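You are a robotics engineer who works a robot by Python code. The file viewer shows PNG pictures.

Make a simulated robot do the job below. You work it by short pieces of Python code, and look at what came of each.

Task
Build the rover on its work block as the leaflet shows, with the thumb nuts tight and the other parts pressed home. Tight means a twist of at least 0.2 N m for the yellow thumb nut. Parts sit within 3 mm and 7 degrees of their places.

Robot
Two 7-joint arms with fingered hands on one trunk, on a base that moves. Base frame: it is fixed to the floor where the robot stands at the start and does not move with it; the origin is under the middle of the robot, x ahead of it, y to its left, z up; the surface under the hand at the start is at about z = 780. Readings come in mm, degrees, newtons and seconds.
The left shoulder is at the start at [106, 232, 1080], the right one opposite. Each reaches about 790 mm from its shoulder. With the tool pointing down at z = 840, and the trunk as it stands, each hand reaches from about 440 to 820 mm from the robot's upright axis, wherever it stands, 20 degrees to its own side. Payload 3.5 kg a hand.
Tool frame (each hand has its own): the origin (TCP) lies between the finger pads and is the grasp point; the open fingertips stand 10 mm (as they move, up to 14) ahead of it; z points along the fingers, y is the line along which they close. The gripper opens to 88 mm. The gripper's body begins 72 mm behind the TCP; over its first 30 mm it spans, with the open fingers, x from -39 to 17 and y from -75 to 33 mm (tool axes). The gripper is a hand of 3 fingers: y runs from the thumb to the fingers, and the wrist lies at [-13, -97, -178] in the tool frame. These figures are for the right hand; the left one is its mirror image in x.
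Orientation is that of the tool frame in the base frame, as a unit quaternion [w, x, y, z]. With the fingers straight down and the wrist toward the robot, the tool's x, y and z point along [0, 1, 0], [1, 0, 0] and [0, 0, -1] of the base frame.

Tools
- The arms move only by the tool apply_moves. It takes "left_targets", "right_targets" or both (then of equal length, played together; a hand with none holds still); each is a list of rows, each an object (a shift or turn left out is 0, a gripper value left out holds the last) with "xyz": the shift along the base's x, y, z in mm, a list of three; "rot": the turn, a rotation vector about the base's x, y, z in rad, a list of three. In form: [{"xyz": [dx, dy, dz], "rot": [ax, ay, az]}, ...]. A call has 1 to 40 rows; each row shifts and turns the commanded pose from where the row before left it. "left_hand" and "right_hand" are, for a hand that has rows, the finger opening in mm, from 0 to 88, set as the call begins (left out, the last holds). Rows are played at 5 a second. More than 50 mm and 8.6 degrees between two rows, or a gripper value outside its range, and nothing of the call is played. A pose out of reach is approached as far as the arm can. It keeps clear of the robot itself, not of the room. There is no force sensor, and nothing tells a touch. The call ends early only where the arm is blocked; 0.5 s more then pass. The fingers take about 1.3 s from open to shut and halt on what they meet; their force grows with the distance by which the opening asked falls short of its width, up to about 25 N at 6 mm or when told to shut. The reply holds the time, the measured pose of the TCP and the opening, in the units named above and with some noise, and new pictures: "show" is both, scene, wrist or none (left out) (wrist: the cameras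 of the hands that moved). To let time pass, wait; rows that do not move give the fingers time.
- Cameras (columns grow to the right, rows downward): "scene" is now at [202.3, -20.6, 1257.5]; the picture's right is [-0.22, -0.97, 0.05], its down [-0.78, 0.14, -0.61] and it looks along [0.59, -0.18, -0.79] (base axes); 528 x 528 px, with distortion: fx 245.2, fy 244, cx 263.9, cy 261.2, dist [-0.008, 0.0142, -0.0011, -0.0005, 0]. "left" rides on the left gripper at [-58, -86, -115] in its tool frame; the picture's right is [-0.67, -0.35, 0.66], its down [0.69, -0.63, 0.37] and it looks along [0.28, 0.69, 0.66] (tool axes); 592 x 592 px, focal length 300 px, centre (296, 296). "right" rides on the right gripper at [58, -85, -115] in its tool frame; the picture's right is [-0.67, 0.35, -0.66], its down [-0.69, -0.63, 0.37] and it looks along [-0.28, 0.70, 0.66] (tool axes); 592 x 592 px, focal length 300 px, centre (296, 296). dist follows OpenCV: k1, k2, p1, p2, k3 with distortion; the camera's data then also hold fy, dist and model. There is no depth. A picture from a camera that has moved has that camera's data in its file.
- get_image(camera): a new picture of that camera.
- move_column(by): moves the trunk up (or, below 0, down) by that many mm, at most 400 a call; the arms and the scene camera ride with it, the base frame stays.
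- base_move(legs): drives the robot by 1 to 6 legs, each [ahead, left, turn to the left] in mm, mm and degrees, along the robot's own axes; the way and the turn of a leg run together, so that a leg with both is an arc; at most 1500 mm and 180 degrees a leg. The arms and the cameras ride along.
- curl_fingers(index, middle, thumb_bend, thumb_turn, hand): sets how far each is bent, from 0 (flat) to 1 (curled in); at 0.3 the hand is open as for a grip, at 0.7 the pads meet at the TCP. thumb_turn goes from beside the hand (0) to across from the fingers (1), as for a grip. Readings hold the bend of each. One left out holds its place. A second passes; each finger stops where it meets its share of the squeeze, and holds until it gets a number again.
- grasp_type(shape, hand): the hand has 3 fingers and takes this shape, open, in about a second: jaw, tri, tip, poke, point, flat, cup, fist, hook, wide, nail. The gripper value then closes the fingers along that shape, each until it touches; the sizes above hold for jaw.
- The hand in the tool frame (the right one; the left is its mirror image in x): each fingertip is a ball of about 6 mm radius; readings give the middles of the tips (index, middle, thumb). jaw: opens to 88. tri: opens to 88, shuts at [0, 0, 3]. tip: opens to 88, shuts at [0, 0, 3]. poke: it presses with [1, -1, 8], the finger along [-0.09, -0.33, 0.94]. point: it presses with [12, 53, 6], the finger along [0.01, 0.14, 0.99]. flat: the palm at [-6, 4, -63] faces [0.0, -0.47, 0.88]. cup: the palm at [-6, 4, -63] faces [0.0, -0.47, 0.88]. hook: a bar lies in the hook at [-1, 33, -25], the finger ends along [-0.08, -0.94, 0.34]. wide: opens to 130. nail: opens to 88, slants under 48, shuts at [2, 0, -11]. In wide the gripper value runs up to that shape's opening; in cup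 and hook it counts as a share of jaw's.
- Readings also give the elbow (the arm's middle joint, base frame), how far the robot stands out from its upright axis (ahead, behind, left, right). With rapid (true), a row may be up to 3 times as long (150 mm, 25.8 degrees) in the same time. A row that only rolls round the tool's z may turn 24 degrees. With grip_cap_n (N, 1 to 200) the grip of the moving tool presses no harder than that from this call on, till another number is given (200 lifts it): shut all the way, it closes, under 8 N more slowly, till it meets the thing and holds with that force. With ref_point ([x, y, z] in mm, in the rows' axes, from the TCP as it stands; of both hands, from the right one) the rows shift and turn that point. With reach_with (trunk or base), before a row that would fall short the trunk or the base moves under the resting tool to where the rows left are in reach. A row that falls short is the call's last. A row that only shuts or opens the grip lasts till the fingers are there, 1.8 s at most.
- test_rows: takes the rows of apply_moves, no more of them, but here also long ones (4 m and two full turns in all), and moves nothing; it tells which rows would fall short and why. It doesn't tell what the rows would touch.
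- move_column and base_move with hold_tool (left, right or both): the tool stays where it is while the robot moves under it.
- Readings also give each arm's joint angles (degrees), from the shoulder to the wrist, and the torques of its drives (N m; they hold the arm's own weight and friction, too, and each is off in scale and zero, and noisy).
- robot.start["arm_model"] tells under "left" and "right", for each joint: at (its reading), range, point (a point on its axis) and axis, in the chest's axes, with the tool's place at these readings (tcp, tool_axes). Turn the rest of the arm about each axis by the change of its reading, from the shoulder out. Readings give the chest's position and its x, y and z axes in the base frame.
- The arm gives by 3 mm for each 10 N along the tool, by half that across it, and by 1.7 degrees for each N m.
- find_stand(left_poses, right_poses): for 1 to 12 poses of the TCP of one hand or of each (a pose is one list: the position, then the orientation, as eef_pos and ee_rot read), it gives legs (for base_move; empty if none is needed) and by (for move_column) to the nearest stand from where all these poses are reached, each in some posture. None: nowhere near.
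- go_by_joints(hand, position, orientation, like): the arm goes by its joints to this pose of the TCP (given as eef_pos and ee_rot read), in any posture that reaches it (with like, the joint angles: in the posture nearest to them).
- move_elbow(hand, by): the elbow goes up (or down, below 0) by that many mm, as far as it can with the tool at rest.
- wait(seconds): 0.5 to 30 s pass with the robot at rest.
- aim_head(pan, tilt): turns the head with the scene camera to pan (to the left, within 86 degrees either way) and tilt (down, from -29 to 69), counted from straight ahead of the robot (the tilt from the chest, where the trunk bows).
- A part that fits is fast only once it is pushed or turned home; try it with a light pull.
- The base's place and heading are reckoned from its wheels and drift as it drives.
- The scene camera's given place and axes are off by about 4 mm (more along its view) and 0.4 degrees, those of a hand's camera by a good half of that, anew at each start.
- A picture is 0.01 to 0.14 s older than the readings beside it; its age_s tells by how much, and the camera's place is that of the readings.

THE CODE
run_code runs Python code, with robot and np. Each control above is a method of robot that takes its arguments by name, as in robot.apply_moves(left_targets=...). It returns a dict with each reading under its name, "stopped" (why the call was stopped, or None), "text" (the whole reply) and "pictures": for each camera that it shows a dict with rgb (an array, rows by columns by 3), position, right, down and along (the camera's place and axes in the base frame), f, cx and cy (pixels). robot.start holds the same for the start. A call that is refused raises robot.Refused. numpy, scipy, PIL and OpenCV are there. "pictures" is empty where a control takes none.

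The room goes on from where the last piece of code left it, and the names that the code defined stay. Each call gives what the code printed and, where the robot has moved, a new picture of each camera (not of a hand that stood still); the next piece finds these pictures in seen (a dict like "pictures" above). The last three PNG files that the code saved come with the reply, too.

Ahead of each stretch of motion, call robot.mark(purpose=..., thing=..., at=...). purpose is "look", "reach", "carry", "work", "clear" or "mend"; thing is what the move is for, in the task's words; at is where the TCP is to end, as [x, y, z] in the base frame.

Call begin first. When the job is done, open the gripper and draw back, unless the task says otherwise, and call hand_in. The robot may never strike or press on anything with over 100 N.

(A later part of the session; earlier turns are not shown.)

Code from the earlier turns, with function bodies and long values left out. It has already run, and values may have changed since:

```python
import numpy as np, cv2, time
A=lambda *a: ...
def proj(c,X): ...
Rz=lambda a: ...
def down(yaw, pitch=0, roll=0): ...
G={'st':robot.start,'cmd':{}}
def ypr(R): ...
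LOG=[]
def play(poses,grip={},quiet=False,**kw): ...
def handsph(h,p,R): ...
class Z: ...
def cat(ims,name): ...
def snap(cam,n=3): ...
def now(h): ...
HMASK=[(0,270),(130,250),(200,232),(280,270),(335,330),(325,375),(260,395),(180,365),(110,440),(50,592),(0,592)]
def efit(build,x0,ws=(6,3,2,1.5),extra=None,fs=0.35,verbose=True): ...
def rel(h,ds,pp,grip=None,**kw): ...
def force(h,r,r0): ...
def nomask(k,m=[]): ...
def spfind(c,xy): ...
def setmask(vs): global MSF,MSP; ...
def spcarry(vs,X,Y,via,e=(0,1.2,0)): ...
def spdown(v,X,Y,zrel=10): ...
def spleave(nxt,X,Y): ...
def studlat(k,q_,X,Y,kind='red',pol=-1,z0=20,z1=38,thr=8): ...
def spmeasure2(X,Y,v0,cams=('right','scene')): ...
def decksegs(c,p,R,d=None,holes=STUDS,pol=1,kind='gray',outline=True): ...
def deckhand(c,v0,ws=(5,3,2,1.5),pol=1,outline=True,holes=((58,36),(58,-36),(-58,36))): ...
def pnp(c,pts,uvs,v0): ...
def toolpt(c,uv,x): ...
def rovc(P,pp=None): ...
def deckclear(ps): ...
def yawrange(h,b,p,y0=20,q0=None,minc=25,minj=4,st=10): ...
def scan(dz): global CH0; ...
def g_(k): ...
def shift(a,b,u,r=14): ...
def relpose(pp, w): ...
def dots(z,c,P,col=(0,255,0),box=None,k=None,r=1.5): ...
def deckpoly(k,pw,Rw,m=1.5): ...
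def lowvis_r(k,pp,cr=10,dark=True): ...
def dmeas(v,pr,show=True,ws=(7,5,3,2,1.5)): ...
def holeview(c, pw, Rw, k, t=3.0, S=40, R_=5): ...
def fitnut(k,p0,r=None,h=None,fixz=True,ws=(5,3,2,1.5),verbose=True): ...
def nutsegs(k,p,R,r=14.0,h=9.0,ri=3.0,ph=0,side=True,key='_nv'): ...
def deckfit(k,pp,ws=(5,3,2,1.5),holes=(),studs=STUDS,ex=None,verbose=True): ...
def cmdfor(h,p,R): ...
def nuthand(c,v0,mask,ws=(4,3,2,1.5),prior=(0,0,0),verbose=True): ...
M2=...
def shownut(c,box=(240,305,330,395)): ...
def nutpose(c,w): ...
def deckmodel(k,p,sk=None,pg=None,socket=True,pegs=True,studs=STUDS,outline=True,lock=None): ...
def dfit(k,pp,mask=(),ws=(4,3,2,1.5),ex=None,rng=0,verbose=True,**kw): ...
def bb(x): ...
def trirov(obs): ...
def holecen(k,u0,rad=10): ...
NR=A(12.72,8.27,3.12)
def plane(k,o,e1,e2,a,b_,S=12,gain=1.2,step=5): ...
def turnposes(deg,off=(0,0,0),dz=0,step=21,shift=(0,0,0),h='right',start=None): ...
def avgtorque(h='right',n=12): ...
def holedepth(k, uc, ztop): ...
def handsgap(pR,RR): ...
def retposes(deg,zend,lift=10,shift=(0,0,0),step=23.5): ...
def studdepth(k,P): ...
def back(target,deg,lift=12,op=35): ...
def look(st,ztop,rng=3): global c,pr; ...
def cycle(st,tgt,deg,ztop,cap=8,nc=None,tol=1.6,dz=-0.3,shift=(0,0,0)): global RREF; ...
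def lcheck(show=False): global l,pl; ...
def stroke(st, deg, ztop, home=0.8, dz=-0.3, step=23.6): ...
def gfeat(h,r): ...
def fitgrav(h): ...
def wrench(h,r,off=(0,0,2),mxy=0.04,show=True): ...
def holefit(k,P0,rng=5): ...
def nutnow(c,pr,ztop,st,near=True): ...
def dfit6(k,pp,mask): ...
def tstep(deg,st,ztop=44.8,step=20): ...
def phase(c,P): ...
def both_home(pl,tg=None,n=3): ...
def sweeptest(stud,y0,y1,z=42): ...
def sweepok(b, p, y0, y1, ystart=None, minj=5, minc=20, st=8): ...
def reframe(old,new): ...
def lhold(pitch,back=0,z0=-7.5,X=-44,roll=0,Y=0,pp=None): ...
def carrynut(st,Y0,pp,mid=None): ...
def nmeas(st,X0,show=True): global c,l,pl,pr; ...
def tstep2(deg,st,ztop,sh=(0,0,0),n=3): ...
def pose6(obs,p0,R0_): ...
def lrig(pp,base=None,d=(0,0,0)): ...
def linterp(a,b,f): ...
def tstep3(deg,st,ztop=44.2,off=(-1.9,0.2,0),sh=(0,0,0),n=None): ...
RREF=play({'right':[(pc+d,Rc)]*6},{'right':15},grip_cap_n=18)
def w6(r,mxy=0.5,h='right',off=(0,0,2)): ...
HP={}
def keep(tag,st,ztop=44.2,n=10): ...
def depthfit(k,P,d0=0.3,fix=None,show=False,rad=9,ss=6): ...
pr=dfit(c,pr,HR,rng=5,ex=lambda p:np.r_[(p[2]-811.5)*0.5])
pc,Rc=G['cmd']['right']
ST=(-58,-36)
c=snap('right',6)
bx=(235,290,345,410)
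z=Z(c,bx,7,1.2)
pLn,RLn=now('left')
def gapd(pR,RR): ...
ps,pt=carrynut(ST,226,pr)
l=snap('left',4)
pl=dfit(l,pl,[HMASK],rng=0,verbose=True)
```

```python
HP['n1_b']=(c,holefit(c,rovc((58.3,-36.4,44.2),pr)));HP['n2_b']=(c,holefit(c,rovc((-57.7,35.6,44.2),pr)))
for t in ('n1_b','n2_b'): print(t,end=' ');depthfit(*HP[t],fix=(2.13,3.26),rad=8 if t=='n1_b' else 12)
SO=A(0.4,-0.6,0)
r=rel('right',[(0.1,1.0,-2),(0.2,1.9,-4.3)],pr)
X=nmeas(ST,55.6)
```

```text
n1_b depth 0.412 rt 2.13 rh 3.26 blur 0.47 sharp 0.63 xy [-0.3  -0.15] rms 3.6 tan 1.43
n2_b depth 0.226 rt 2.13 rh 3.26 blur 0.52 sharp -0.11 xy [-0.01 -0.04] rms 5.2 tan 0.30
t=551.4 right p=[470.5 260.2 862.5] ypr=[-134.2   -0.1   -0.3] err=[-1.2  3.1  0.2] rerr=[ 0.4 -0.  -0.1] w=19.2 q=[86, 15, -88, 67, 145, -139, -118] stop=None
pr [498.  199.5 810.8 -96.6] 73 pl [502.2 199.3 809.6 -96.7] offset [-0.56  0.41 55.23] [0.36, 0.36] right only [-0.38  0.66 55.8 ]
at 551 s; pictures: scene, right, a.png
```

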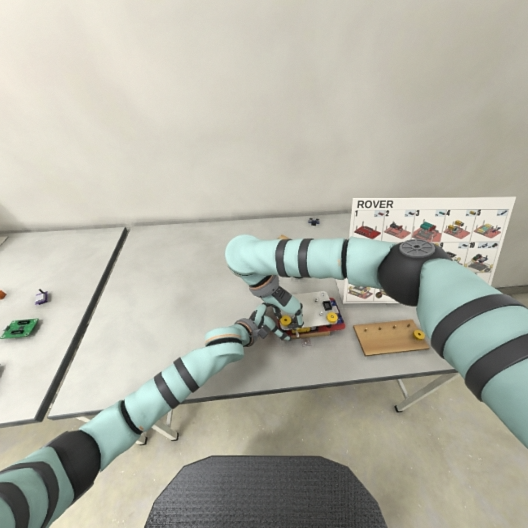

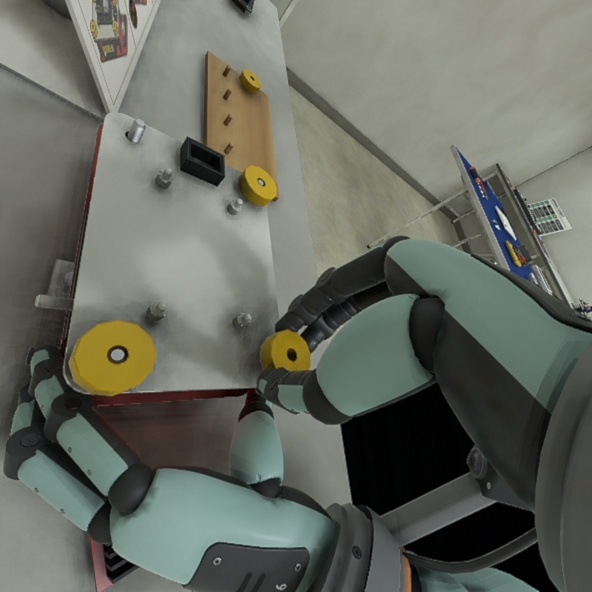

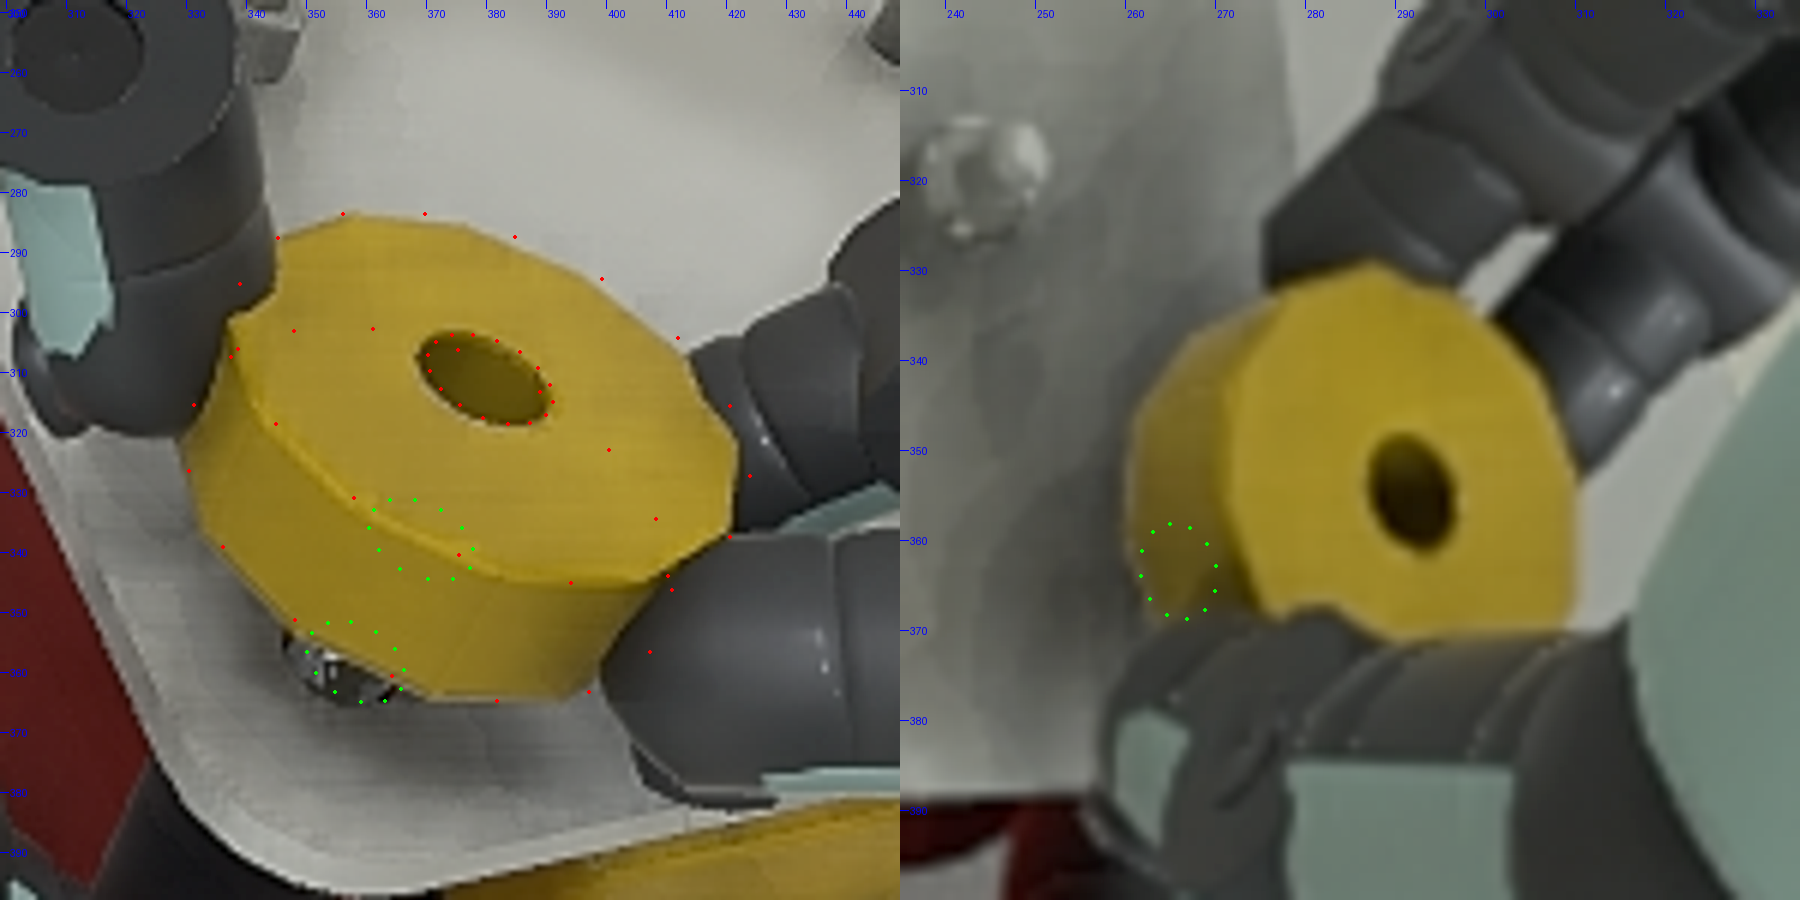

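```python
r0=G['st']
r=rel('right',[(0.3,-0.3,-1.2),(0.3,-0.3,-3.2),(0.3,-0.3,-5.2),(0.3,-0.3,-7.0)],pr);print(force('right',r,r0));wrench('right',r)
o,dep=look(ST,48)
l=snap('left',4)
cat([Z(l,(300,260,450,410),6,1.2).im,Z(c,(235,300,335,400),9,1.2).im],'a.png')
```

```text
t=552.5 right p=[471.6 257.5 854.8] ypr=[-134.3   -0.1   -0.1] err=[ 0.2  0.6 -0.5] rerr=[ 0.3 -0.2 -0.2] w=20.0 q=[85, 15, -88, 66, 144, -139, -118] stop=None
[-1.  -1.1 -1.4]
552.5 F tool [1.7 0.1 2.4] twist 0.022 +- 0.035 res [ 0.4 -0.  -0.2  0.7 -0.2  0.1  0.1]
  pr [499.1 197.  809.7 -96.6] nut in tool [-3.6  1.3 -2.9] depth (np.float64(3.76), 60) tq [-0.32, -0.34, 0.04]
at 552 s; pictures: scene, right, a.png
```

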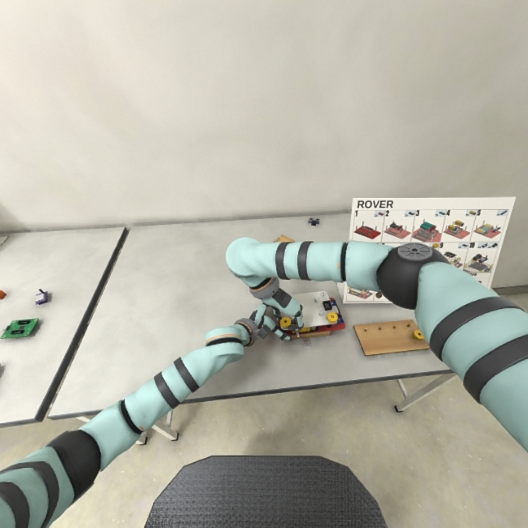

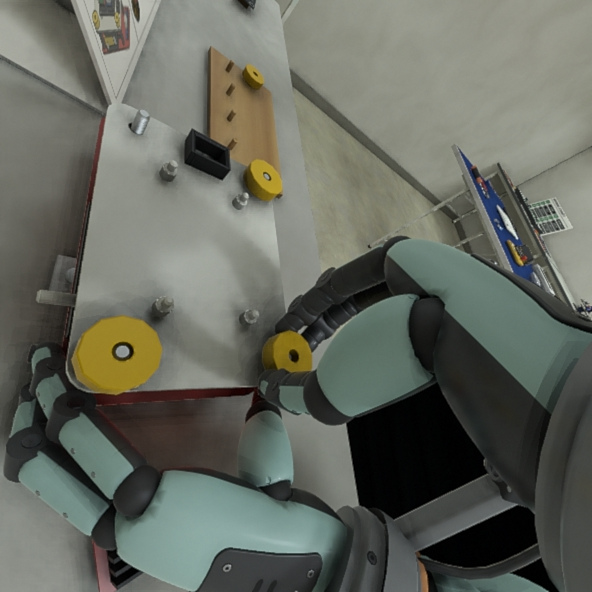

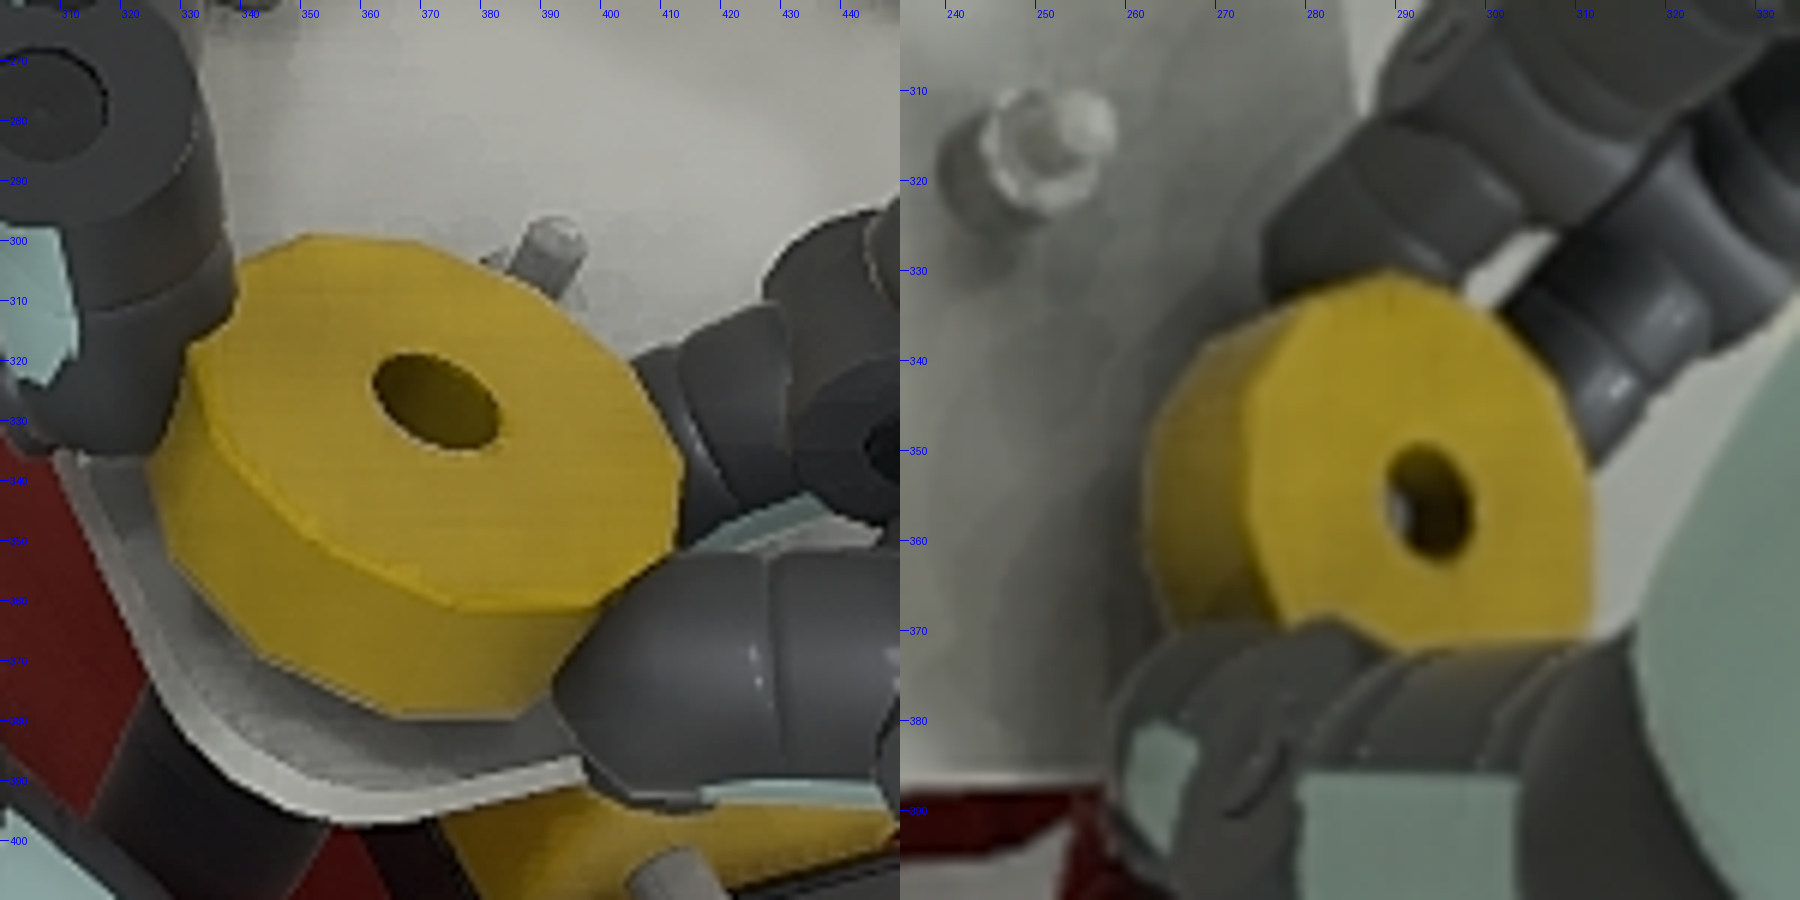

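```python
robot.mark(purpose='work',thing='thumb nut',at=list(now('right')[0]))
def lphase(l,pl,st,ztop=44.2,verbose=False):
    # facet phase of a nut in the rover's frame, from the left camera
    P=rovc(A(*st,ztop)+SO,pl);k=nomask(l,[HMASK]);best_=[]
    for ph in (0,10,20):
        b=lambda w:[(k,nutsegs(k,w[:3],Rz(pl[3]),NR[0],NR[1],NR[2],w[3]))]
        w=efit(b,A(*P,ph),ws=(4,3,2,1.5),extra=lambda w:np.r_[(w[2]-P[2])*0.5],verbose=False)
        e,n,ok=G['E'][0];res=np.abs(((proj(k,np.vstack([s_[0] for s_ in b(w)[0][1]]))-e)*n).sum(1))
        best_.append((np.minimum(np.where(ok,res,1),1).mean(),w))
    sc,w=min(best_,key=lambda t:t[0]);return round(w[3]%30,1),round(sc,2),((w[:3]-pl[:3])@Rz(pl[3])).round(2)
print(lphase(l,pl,ST,47.8))
pc,Rc=G['cmd']['right'];p1=pc+Rc@A(-1.4,0.4,0.6)
r=play({'right':[(p1,Rc)]+turnposes(-238,off=(-1.1,0,0),dz=-0.9,step=23.8,start=(p1,Rc))},grip_cap_n=8);wrench('right',r);TURN=238
o,dep=look(ST,47.2,rng=5);l=snap('left',4);print(lphase(l,pl,ST,47.2))
cat([Z(l,(300,260,450,410),6,1.2).im,Z(c,(235,300,335,400),9,1.2).im],'a.png')
```

```text
(np.float64(3.3), np.float64(0.54), array([-59.05, -37.03,  49.48]))
t=555.2 right p=[469.  262.4 854.7] ypr=[-11.9  -0.1   0.2] err=[-0.5  3.   0.9] rerr=[0.2 0.2 0.2] w=20.1 q=[63, 37, -75, 115, 58, -102, 120] stop=None
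555.2 F tool [-2.5  3.1  2.5] twist 0.051 +- 0.043 res [ 3.2 -3.4 -1.7  0.1 -0.4 -1.6  0.4]
  pr [497.5 198.5 811.9 -96.2] nut in tool [-2.5 -0.6 -4.4] depth (np.float64(2.96), 59) tq [-0.92, -0.9, -0.05]
(np.float64(6.4), np.float64(0.56), array([-58.6 , -36.77,  48.86]))
at 555 s; pictures: scene, right, a.png
```

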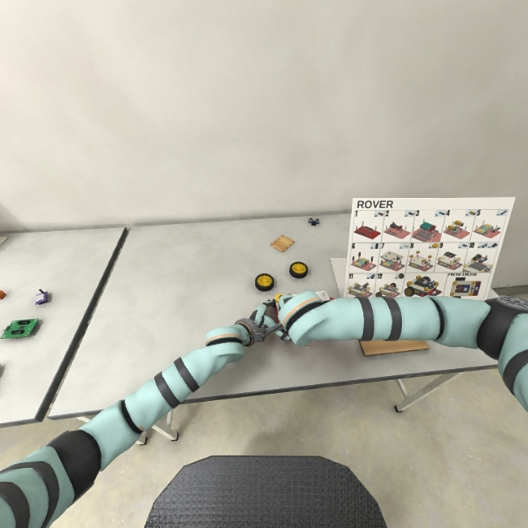

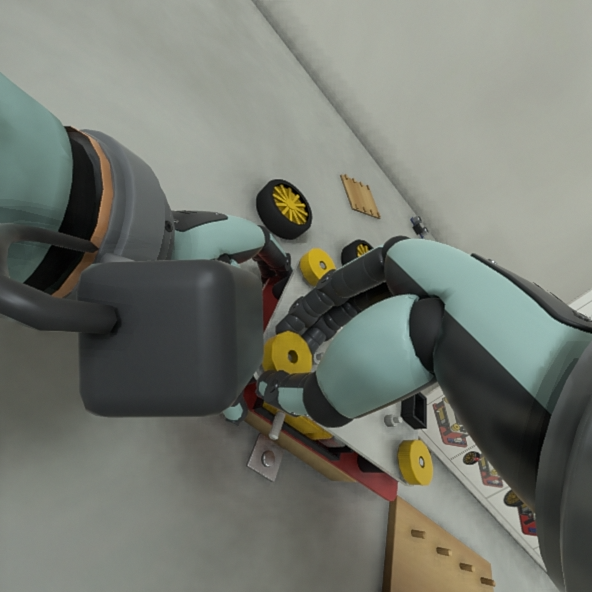

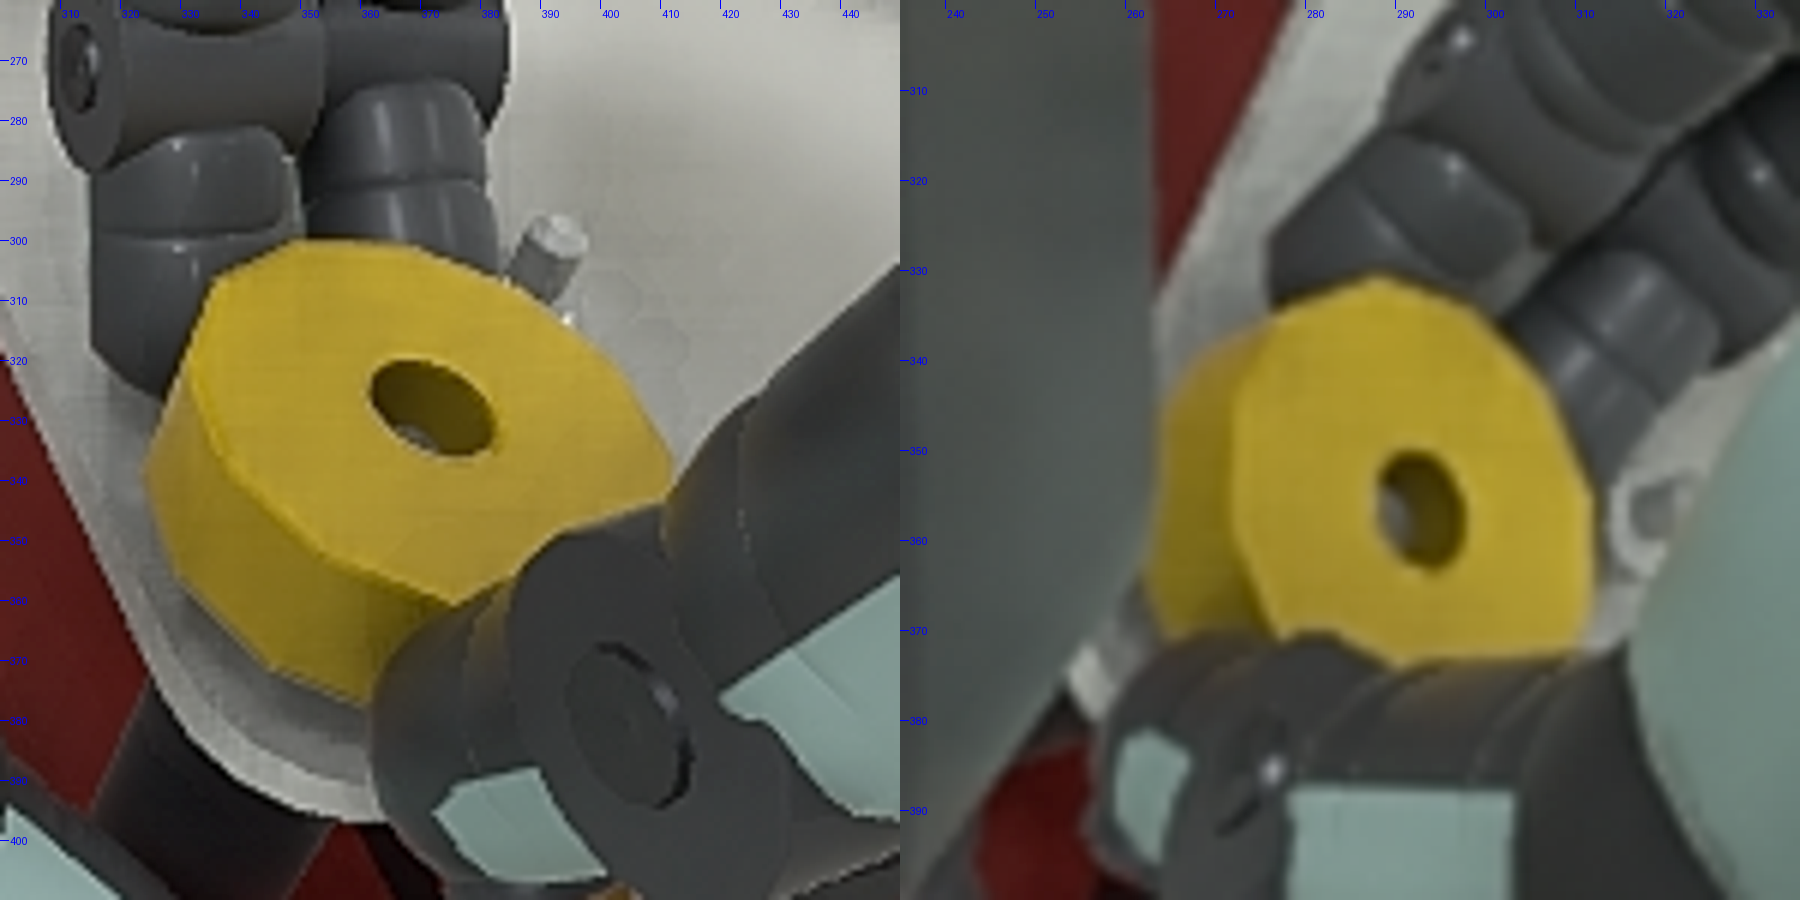

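```python
NLOG=[]
def lrec(st,ztop):
    global l
    l=snap('left',5);ph,sc,X=lphase(l,pl,st,ztop);NLOG.append((TURN,ph,X,l));print('  TURN',TURN,'phase',ph,'phase+turn',round((ph+TURN)%30,1),sc,X)
def cycle2(st,tgt,deg,ztop,cap=8,nc=A(-0.8,-0.2),tol=1.5,dz=0,shift=(0,0,0),g=12,turn=None,left=True):
    global RREF,TURN
    back(tgt,deg);o,dep=look(st,ztop)
    if np.linalg.norm(o[:2]-nc)>tol:
        pc,Rc=G['cmd']['right'];d=Rc@A(*(o[:2]-nc),0);play({'right':[(pc+d,Rc)]});tgt=tgt+d;o,dep=look(st,ztop)
    HP['t%d_%d'%(st[1],TURN)]=(c,nutnow(c,pr,ztop,st)[0])
    RREF=play({'right':[G['cmd']['right']]},{'right':g},grip_cap_n=cap,quiet=True);turn=turn or deg
    r=play({'right':turnposes(-turn,off=(*nc,0),dz=dz,step=23.8,shift=shift)});wrench('right',r);TURN+=turn;o2,dep2=look(st,ztop-turn/360)
    if left: lrec(st,ztop-turn/360)
    return tgt,dep2
tg3=p1+Rc@A(-0.5,0.2,0);tg3[2]=853.9
tg3,dep=cycle2(ST,tg3,238,47.2)
tg3,dep=cycle2(ST,tg3,238,46.5)
```

```text
t=558.7 right p=[471.  258.2 853.3] ypr=[-134.1   -0.    -0.1] err=[ 1.4  0.5 -0.6] rerr=[ 0.2 -0.1 -0. ] w=34.5 q=[83, 14, -85, 66, 143, -143, -116] stop=None
  pr [499.1 197.8 810.5 -96.5] nut in tool [-3.4  1.  -4.4] depth (np.float64(3.25), 54) tq [-0.02, -0.21, 0.01]
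t=559.2 right p=[468.6 259.4 853.2] ypr=[-134.2   -0.1    0.1] err=[ 1.7  0.8 -0.7] rerr=[ 0.1 -0.3 -0.1] w=34.5 q=[83, 15, -85, 67, 143, -142, -115] stop=None
  pr [499.8 197.6 810.3 -96.5] nut in tool [-0.  -0.  -4.2] depth (np.float64(3.26), 51) tq [0.1, -0.2, -0.04]
t=562.9 right p=[467.6 262.  853.9] ypr=[-12.2  -0.1   0.2] err=[0.8 1.9 0. ] rerr=[ 0.2  0.2 -0. ] w=21.3 q=[63, 38, -76, 115, 58, -102, 121] stop=None
562.9 F tool [-0.6 -0.5 -0.9] twist -0.088 +- 0.044 res [ 1.6 -1.  -0.2 -0.6  0.5 -0.4  0. ]
  pr [497.1 198.1 812.  -96. ] nut in tool [-2.2  0.4 -4.6] depth (np.float64(2.46), 79) tq [-0.5, -0.29, -0.11]
  TURN 476 phase 19.2 phase+turn 15.2 0.58 [-56.85 -38.    46.04]
t=566.5 right p=[467.8 260.9 854.8] ypr=[-133.9   -0.    -0.2] err=[0.9 2.2 0.9] rerr=[ 0.3 -0.   0.2] w=34.0 q=[84, 15, -87, 67, 144, -141, -116] stop=None
  pr [498.7 198.5 811.3 -96.3] nut in tool [ 0.   0.8 -3. ] depth (np.float64(2.61), 51) tq [0.02, -0.24, 0.0]
t=570.3 right p=[466.3 259.8 853.4] ypr=[-12.   -0.3   0. ] err=[-0.5 -0.3 -0.5] rerr=[0.1 0.4 0.2] w=21.2 q=[64, 38, -77, 115, 58, -102, 122] stop=None
570.3 F tool [4.  0.9 0.6] twist -0.002 +- 0.043 res [ 3.6 -0.2 -1.3  0.2 -0.1 -0.1  0.2]
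  pr [496.7 197.9 811.9 -96.6] nut in tool [ 0.2  1.1 -4.4] depth (np.float64(1.86), 93) tq [-0.63, 0.41, 0.11]
  TURN 714 phase 17.4 phase+turn 11.4 0.55 [-58.75 -38.43  46.7 ]
at 570 s; pictures: scene, right
```

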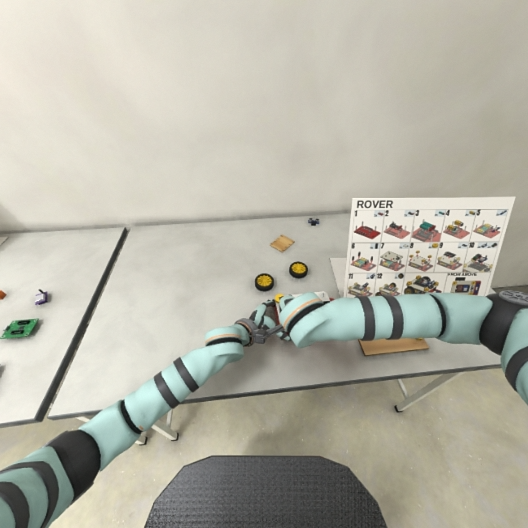

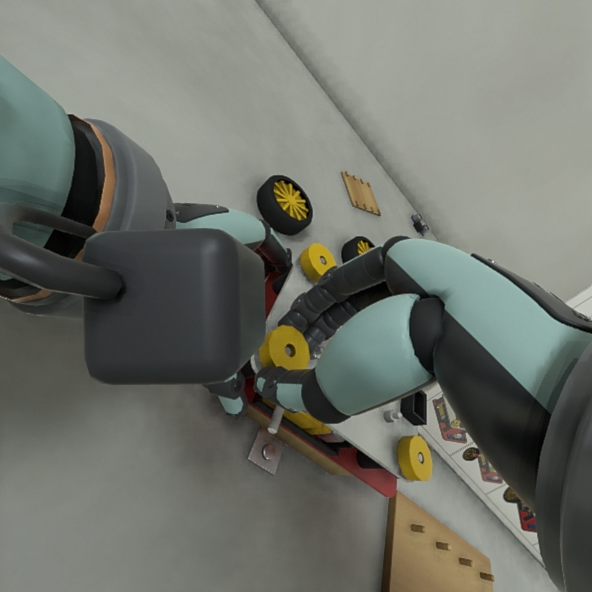

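```python
tg3,dep=cycle2(ST,tg3,238,45.9)
tg3,dep=cycle2(ST,tg3,238,45.2,cap=9)
print(tg3)
cat([Z(l,(300,260,450,410),6,1.2).im,Z(c,(235,300,335,400),9,1.2).im],'a.png')
```

```text
t=573.6 right p=[467.5 259.1 855.3] ypr=[-134.2   -0.2   -0.2] err=[0.6 0.5 1.4] rerr=[ 0.4 -0.1 -0.1] w=33.9 q=[83, 15, -86, 67, 143, -141, -116] stop=None
  pr [497.4 196.9 811.1 -96.7] nut in tool [-0.6  0.8 -1.6] depth (np.float64(1.89), 77) tq [0.0, -0.15, 0.01]
t=577.3 right p=[468.8 261.5 854.7] ypr=[-12.2  -0.3   0.4] err=[2.  1.4 0.8] rerr=[ 0.5  0.4 -0.1] w=19.2 q=[63, 38, -76, 115, 58, -102, 121] stop=None
577.3 F tool [5.5 1.4 1.8] twist -0.06 +- 0.043 res [ 1.7  0.9 -0.8  0.5 -0.4  0.3  0.1]
  pr [497.8 199.2 812.2 -96.8] nut in tool [-0.4  0.1 -2.8] depth (np.float64(1.2), 115) tq [-0.61, 0.71, 0.11]
  TURN 952 phase 28.8 phase+turn 20.8 0.59 [-59.34 -38.77  46.33]
t=580.8 right p=[466.6 261.  854.9] ypr=[-134.2   -0.1   -0.2] err=[-0.3  2.4  1. ] rerr=[ 0.3 -0.1 -0.1] w=34.6 q=[84, 15, -87, 67, 143, -140, -117] stop=None
  pr [497.6 198.7 811.6 -97. ] nut in tool [ 0.2 -0.1 -1.9] depth (np.float64(1.36), 88) tq [-0.04, -0.18, 0.0]
t=584.4 right p=[465.5 260.6 854.4] ypr=[-12.   -0.1   0.2] err=[-1.3  0.5  0.5] rerr=[0.3 0.3 0.1] w=20.7 q=[62, 38, -75, 115, 57, -103, 120] stop=None
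584.4 F tool [5.1 2.6 1.5] twist -0.14 +- 0.044 res [ 2.   1.7 -1.   0.8 -0.5  0.6  0.1]
  pr [494.5 198.7 812.5 -96.8] nut in tool [ 0.2  0.2 -2.7] depth (np.float64(0.54), 125) tq [-0.84, 0.58, 0.05]
  TURN 1190 phase 7.8 phase+turn 27.8 0.6 [-59.12 -38.94  45.5 ]
[466.89 258.65 853.91]
at 584 s; pictures: scene, a.png
```

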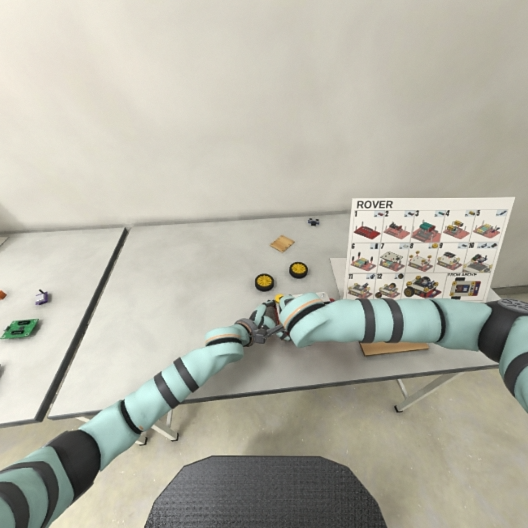

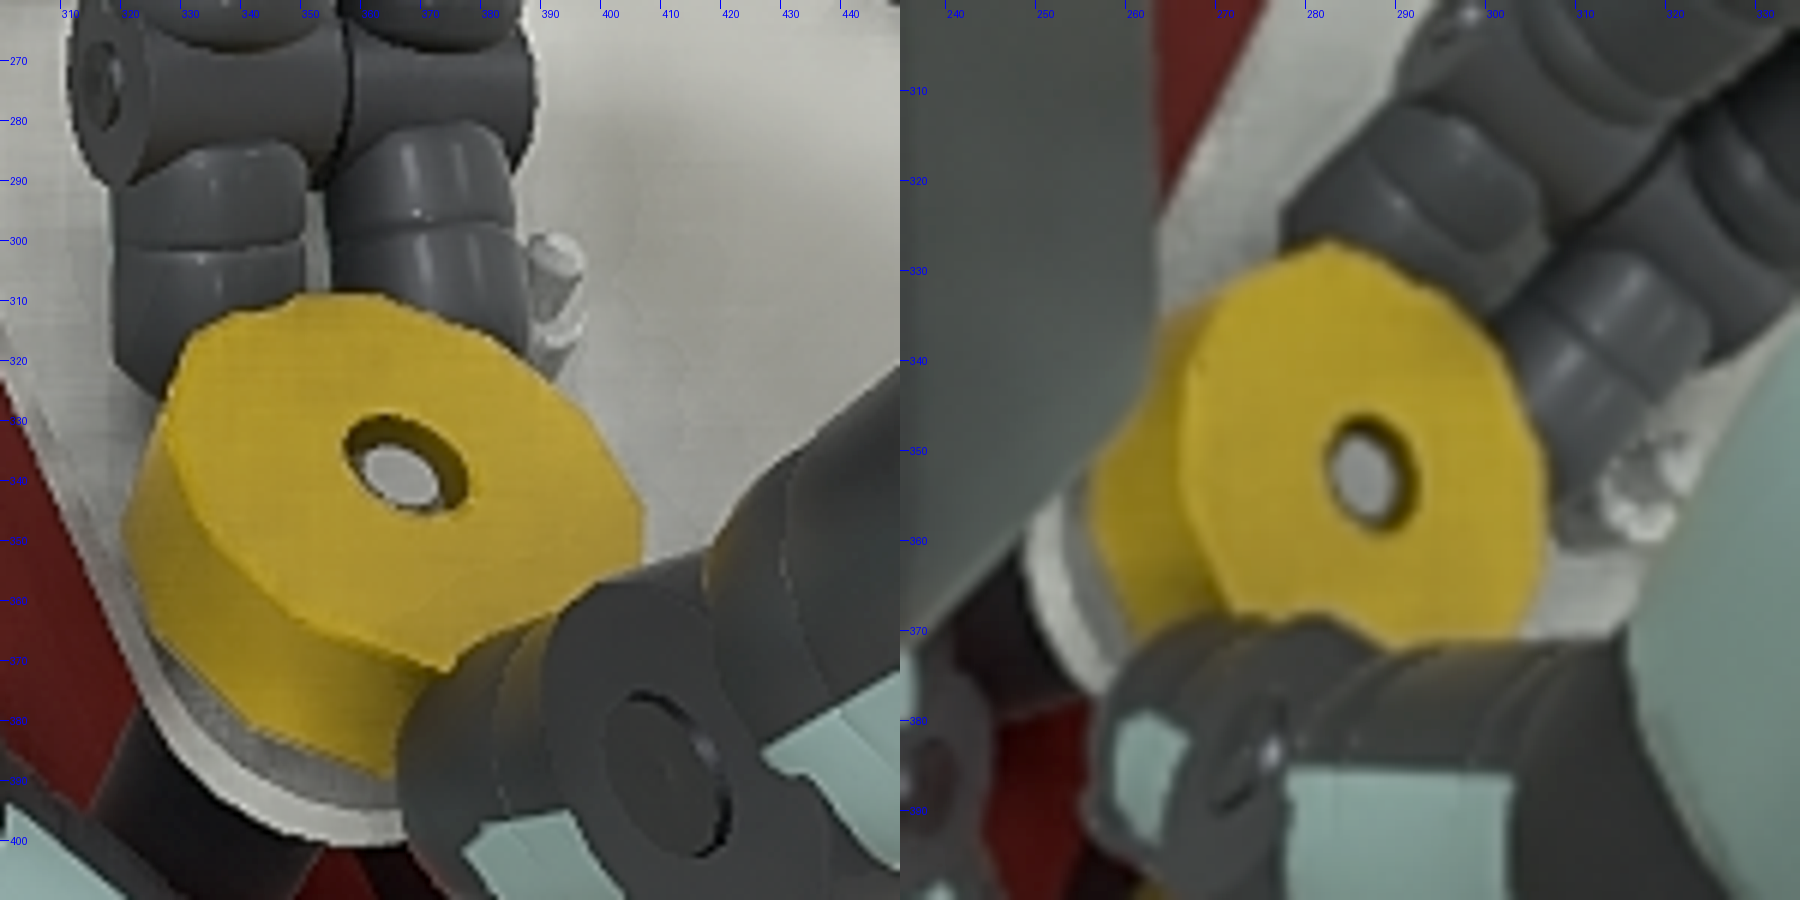

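```python
for T_,ph,X,k_ in NLOG[1:]:
    P=holefit(k_,rovc(X,pl),rng=2);print(T_,end=' ');depthfit(k_,P,d0=(1480-T_)/360,rad=14,ss=4)
for t in HP:
    if t.startswith('t-36'): print(t,end=' ');depthfit(*HP[t],d0=(1480-int(t.split('_')[1]))/360,fix=(2.13,3.26),rad=8)
print('1190',end=' ');depthfit(c,nutnow(c,pr,44.7,ST)[0],d0=0.8,fix=(2.13,3.26),rad=8)
rows=[]
for r in LOG:
    if 'right_joint torques' in r and (452<r['t']<484 or 552<r['t']<585) and r['right_gripper_width']<26:
        x=wrench('right',r,show=False);rows.append(np.r_[r['t'],x])
rows=np.array(rows);print(rows[:,[0,1,2,3,6]].round(2))
B=np.c_[rows[:,1:4],np.ones(len(rows))];co=np.linalg.lstsq(B,rows[:,6],rcond=None)[0];print(co,np.std(rows[:,6]-B@co))
```

```text
714 depth 2.226 rt 1.99 rh 3.27 blur 0.01 sharp 0.30 xy [ 0.09 -0.09] rms 4.9 tan 1.17
952 depth 1.559 rt 1.96 rh 3.26 blur 0.04 sharp 0.32 xy [ 0.06 -0.1 ] rms 5.7 tan 1.16
1190 depth 0.922 rt 1.96 rh 3.28 blur -0.01 sharp 0.46 xy [ 0.07 -0.02] rms 6.0 tan 1.14
t-36_238 depth 3.159 rt 2.13 rh 3.26 blur 0.54 sharp -0.08 xy [-0.1  -0.04] rms 4.3 tan 0.94
t-36_476 depth 2.645 rt 2.13 rh 3.26 blur 0.51 sharp -0.08 xy [-0.08 -0.02] rms 3.4 tan 0.94
t-36_714 depth 1.977 rt 2.13 rh 3.26 blur 0.58 sharp 0.14 xy [-0.09 -0.04] rms 3.5 tan 0.93
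t-36_952 depth 1.529 rt 2.13 rh 3.26 blur 0.60 sharp 0.25 xy [-0.09 -0.03] rms 3.3 tan 0.92
1190 depth 0.802 rt 2.13 rh 3.26 blur 0.61 sharp 0.58 xy [ 0.06 -0.1 ] rms 3.5 tan 0.92
[[452.6    2.37  -4.78   3.82  -0.01]
 [454.9    3.66   0.11   3.97  -0.06]
 [460.3   -0.21   2.64  -1.62   0.04]
 [462.6   -3.28  -1.1    1.43   0.05]
 [466.8   -0.1   -1.01   0.72  -0.03]
 [469.2   -0.24   2.09  -0.21   0.02]
 [473.6    0.82   3.15  -1.3    0.02]
 [475.9   -5.86   0.59  -2.04   0.11]
 [480.3    0.31   3.55  -1.66  -0.01]
 [482.6    0.04   1.91   1.07  -0.07]
 [552.5    1.69   0.07   2.41   0.02]
 [555.2   -2.52   3.13   2.49   0.05]
 [560.4   -0.1    2.53  -1.41  -0.01]
 [562.9   -0.59  -0.49  -0.95  -0.09]
 [567.6    0.08   2.37  -0.94   0.01]
 [570.3    4.02   0.86   0.56  -0.  ]
 [574.7    0.55  -0.29  -0.49  -0.02]
 [577.3    5.55   1.36   1.79  -0.06]
 [581.8    0.25   2.01  -0.7   -0.03]
 [584.4    5.13   2.55   1.53  -0.14]]
[-0.02  0.    0.   -0.  ] 0.03907192088647955
at 584 s; pictures: none, as the robot has not moved
```

```python
KFX=-co[0];print(KFX)
def tw(r):
    x=wrench('right',r,show=False);return round(x[5]+KFX*x[0],2),x[:3].round(1)
def step4(deg,st,ztop,off=(-0.8,0,0),rate=23.8,sh=(0,0,0),left=True,**kw):
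    global TURN,l
    pc,Rc=G['cmd']['right'];r=play({'right':turnposes(-deg,off=off,step=rate,shift=Rc@A(sh))},quiet=True,**kw);TURN+=deg
    print('TURN',TURN,'yaw',round(ypr(G['cmd']['right'][1])[0]),'twist',*tw(r),'w',r['right_gripper_width'],'thumb',r['right_fingertips'][2])
    o,dep=look(st,ztop,rng=4);P,_,_=nutnow(c,pr,ztop,st)
    try: print('  right phase',phase(c,P),end=' ');depthfit(c,P,d0=0.5,fix=(2.13,3.26),rad=8)
    except Exception as e: print('no phase')
    if left:
        try:
            lrec(st,ztop);X=NLOG[-1][2];P=holefit(l,rovc(X,pl),rng=2);print('  left',end=' ');depthfit(l,P,d0=0.5,fix=(1.96,3.27),rad=14,ss=4)
        except Exception as e: print('left failed')
tg3=tg3+down(226)@A(0.7,0.1,0.4)
back(tg3,238);o,dep=look(ST,44.7)
RREF=play({'right':[G['cmd']['right']]*3},{'right':13},grip_cap_n=16,quiet=True)
o,dep=look(ST,44.7);print(tw(RREF),phase(c,nutnow(c,pr,44.7,ST)[0]));lrec(ST,44.7)
step4(47,ST,44.6)
```

```text
0.015153955309134031
t=587.8 right p=[468.7 260.  853.8] ypr=[-134.    -0.1   -0.4] err=[1.4 1.9 0.3] rerr=[0.5 0.  0.1] w=34.6 q=[83, 14, -85, 66, 144, -142, -116] stop=None
  pr [497.2 198.3 810.5 -97. ] nut in tool [-2.   1.2 -1.4] depth (np.float64(0.69), 99) tq [-0.03, -0.16, 0.0]
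  pr [497.1 198.3 810.6 -97. ] nut in tool [-2.3  1.  -1.6] depth (np.float64(0.64), 87) tq [0.37, 0.02, -0.06]
(np.float64(-0.01), array([-1.6, -0.1, -0.1])) (16.0, np.float64(0.11), np.float64(0.21))
  TURN 1190 phase 7.4 phase+turn 27.4 0.55 [-59.09 -38.95  45.39]
TURN 1237 yaw 179 twist 0.03 [-2.5 -1.3 -0.1] w 18.2 thumb [-0.6, -14.6, 2.5]
  pr [496.7 199.2 811.1 -97.1] nut in tool [-3.1  1.2 -1.3] depth (np.float64(0.64), 165) tq [0.6, 0.41, -0.07]
  right phase (17.0, np.float64(0.12), np.float64(0.23)) depth 0.800 rt 2.13 rh 3.26 blur 0.49 sharp 0.03 xy [-0.1   0.02] rms 5.5 tan 0.94
  TURN 1237 phase 23.6 phase+turn 0.6 0.58 [-59.61 -39.07  45.53]
  left depth 0.840 rt 1.96 rh 3.27 blur 0.01 sharp 0.50 xy [ 0.01 -0.07] rms 5.5 tan 1.13
at 590 s; pictures: scene, right
```

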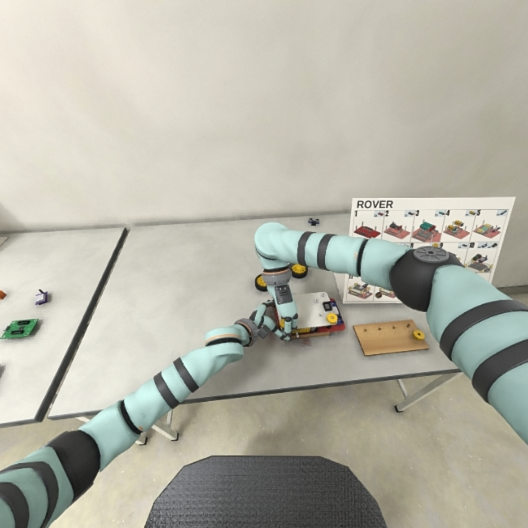

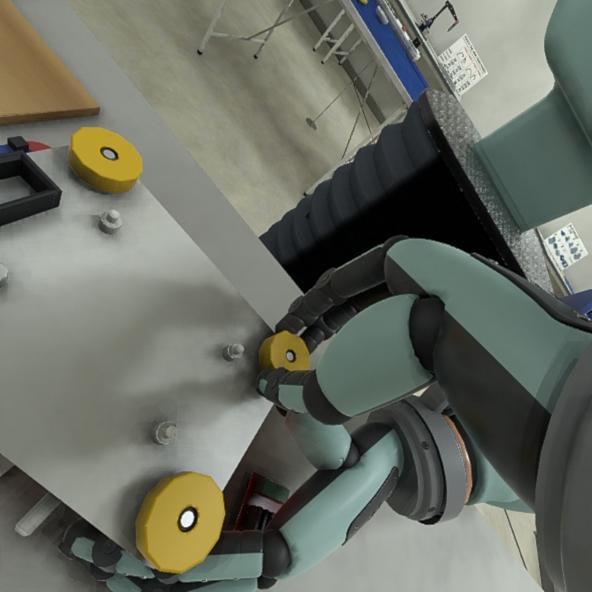

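```python
step4(42,ST,44.5,off=(-1.2,0.2,0),rate=8.4,sh=(-1.2,0.7,0.5))
step4(42,ST,44.4,off=(-1.2,0.2,0),rate=21)
```

```text
TURN 1279 yaw 137 twist 0.01 [-1.8  2.  -0.5] w 17.8 thumb [0.2, -16.3, 2.3]
  pr [497.8 196.3 811.8 -97.4] nut in tool [-1.6 -0.4 -3.6] depth (np.float64(0.59), 251) tq [1.02, 0.46, -0.04]
  right phase (17.0, np.float64(0.08), np.float64(0.21)) depth 0.666 rt 2.13 rh 3.26 blur 0.60 sharp 0.68 xy [0.34 0.07] rms 6.5 tan 0.93
  TURN 1279 phase 0.0 phase+turn 19.0 1.0 [-57.6 -36.6  44.5]
  left depth 1.260 rt 1.96 rh 3.27 blur -6.39 sharp -3.43 xy [ 0.98 -0.72] rms 0.6 tan 1.16
TURN 1321 yaw 95 twist -0.04 [-0.1  2.7 -2.2] w 17.4 thumb [0.2, -16.3, 2.3]
  pr [498.  198.  812.3 -97.6] nut in tool [-3.1  0.1 -2.2] depth (np.float64(0.21), 123) tq [1.05, 0.67, -0.04]
  right phase (16.0, np.float64(0.11), np.float64(0.19)) depth 0.487 rt 2.13 rh 3.26 blur 0.58 sharp 0.36 xy [0.07 0.22] rms 3.7 tan 0.94
  TURN 1321 phase 29.5 phase+turn 0.5 0.94 [-56.87 -36.46  44.73]
  left depth -0.545 rt 1.96 rh 3.27 blur -4.39 sharp -5.34 xy [-0.88  3.41] rms 11.4 tan 1.19
at 593 s; pictures: scene, right
```

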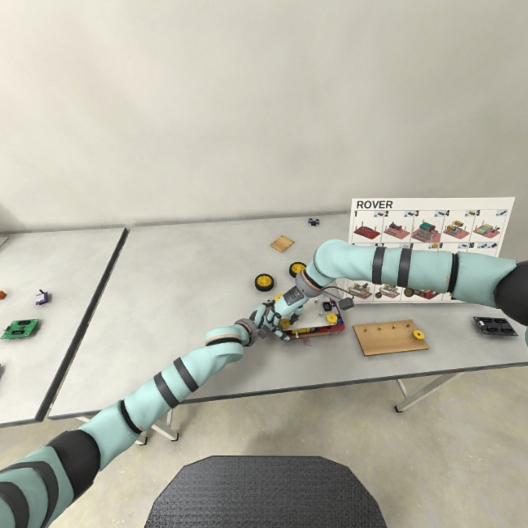

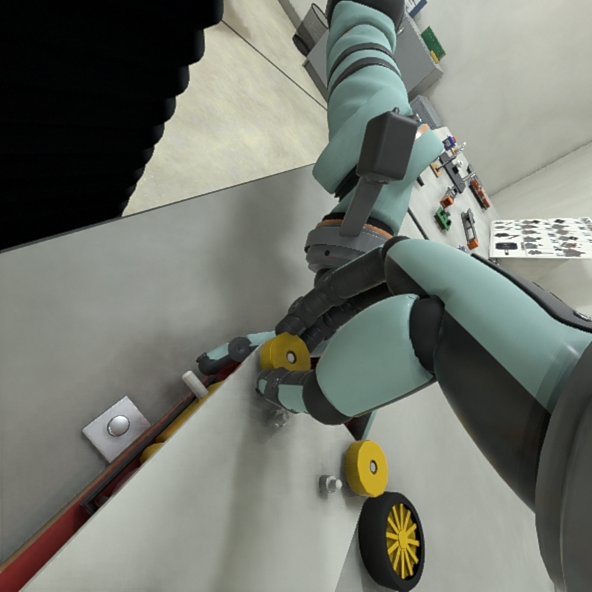

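```python
step4(21,ST,44.3,off=(-1.5,0,0),rate=7,sh=(-1.0,0.2,0))
step4(21,ST,44.3,off=(-1.5,0,0),rate=7)
Z(l,(300,260,450,410),6,1.2).save('a.png')
```

```text
TURN 1342 yaw 74 twist -0.02 [-3.6  4.6  2.3] w 17.4 thumb [0.2, -16.3, 2.3]
  pr [496.  196.8 811.2 -97.8] nut in tool [-2.9 -0.2 -2.7] depth (np.float64(0.37), 94) tq [0.01, 1.13, -0.09]
  right phase (15.0, np.float64(0.11), np.float64(0.2)) depth 0.501 rt 2.13 rh 3.26 blur 0.64 sharp 0.57 xy [ 0.07 -0.  ] rms 4.7 tan 0.94
  TURN 1342 phase 4.0 phase+turn 26.0 0.66 [-59.5  -38.65  45.  ]
  left depth 0.559 rt 1.96 rh 3.27 blur 0.01 sharp 0.54 xy [ 0.08 -0.01] rms 7.3 tan 1.13
TURN 1363 yaw 53 twist -0.03 [-3.5  3.6  1.8] w 17.4 thumb [0.2, -16.3, 2.3]
  pr [495.8 192.  812.2 -97.4] nut in tool [-2.8 -0.5 -2.9] depth (np.float64(0.32), 100) tq [-0.6, 0.39, -0.08]
  right phase (16.0, np.float64(0.12), np.float64(0.22)) depth 0.436 rt 2.13 rh 3.26 blur 0.64 sharp 0.89 xy [-0.01 -0.01] rms 4.0 tan 0.94
  TURN 1363 phase 13.8 phase+turn 26.8 0.57 [-59.53 -38.52  44.98]
  left depth 0.477 rt 1.96 rh 3.27 blur -0.00 sharp 0.53 xy [ 0.08 -0.02] rms 6.4 tan 1.13
at 595 s; pictures: scene, right, a.png
```

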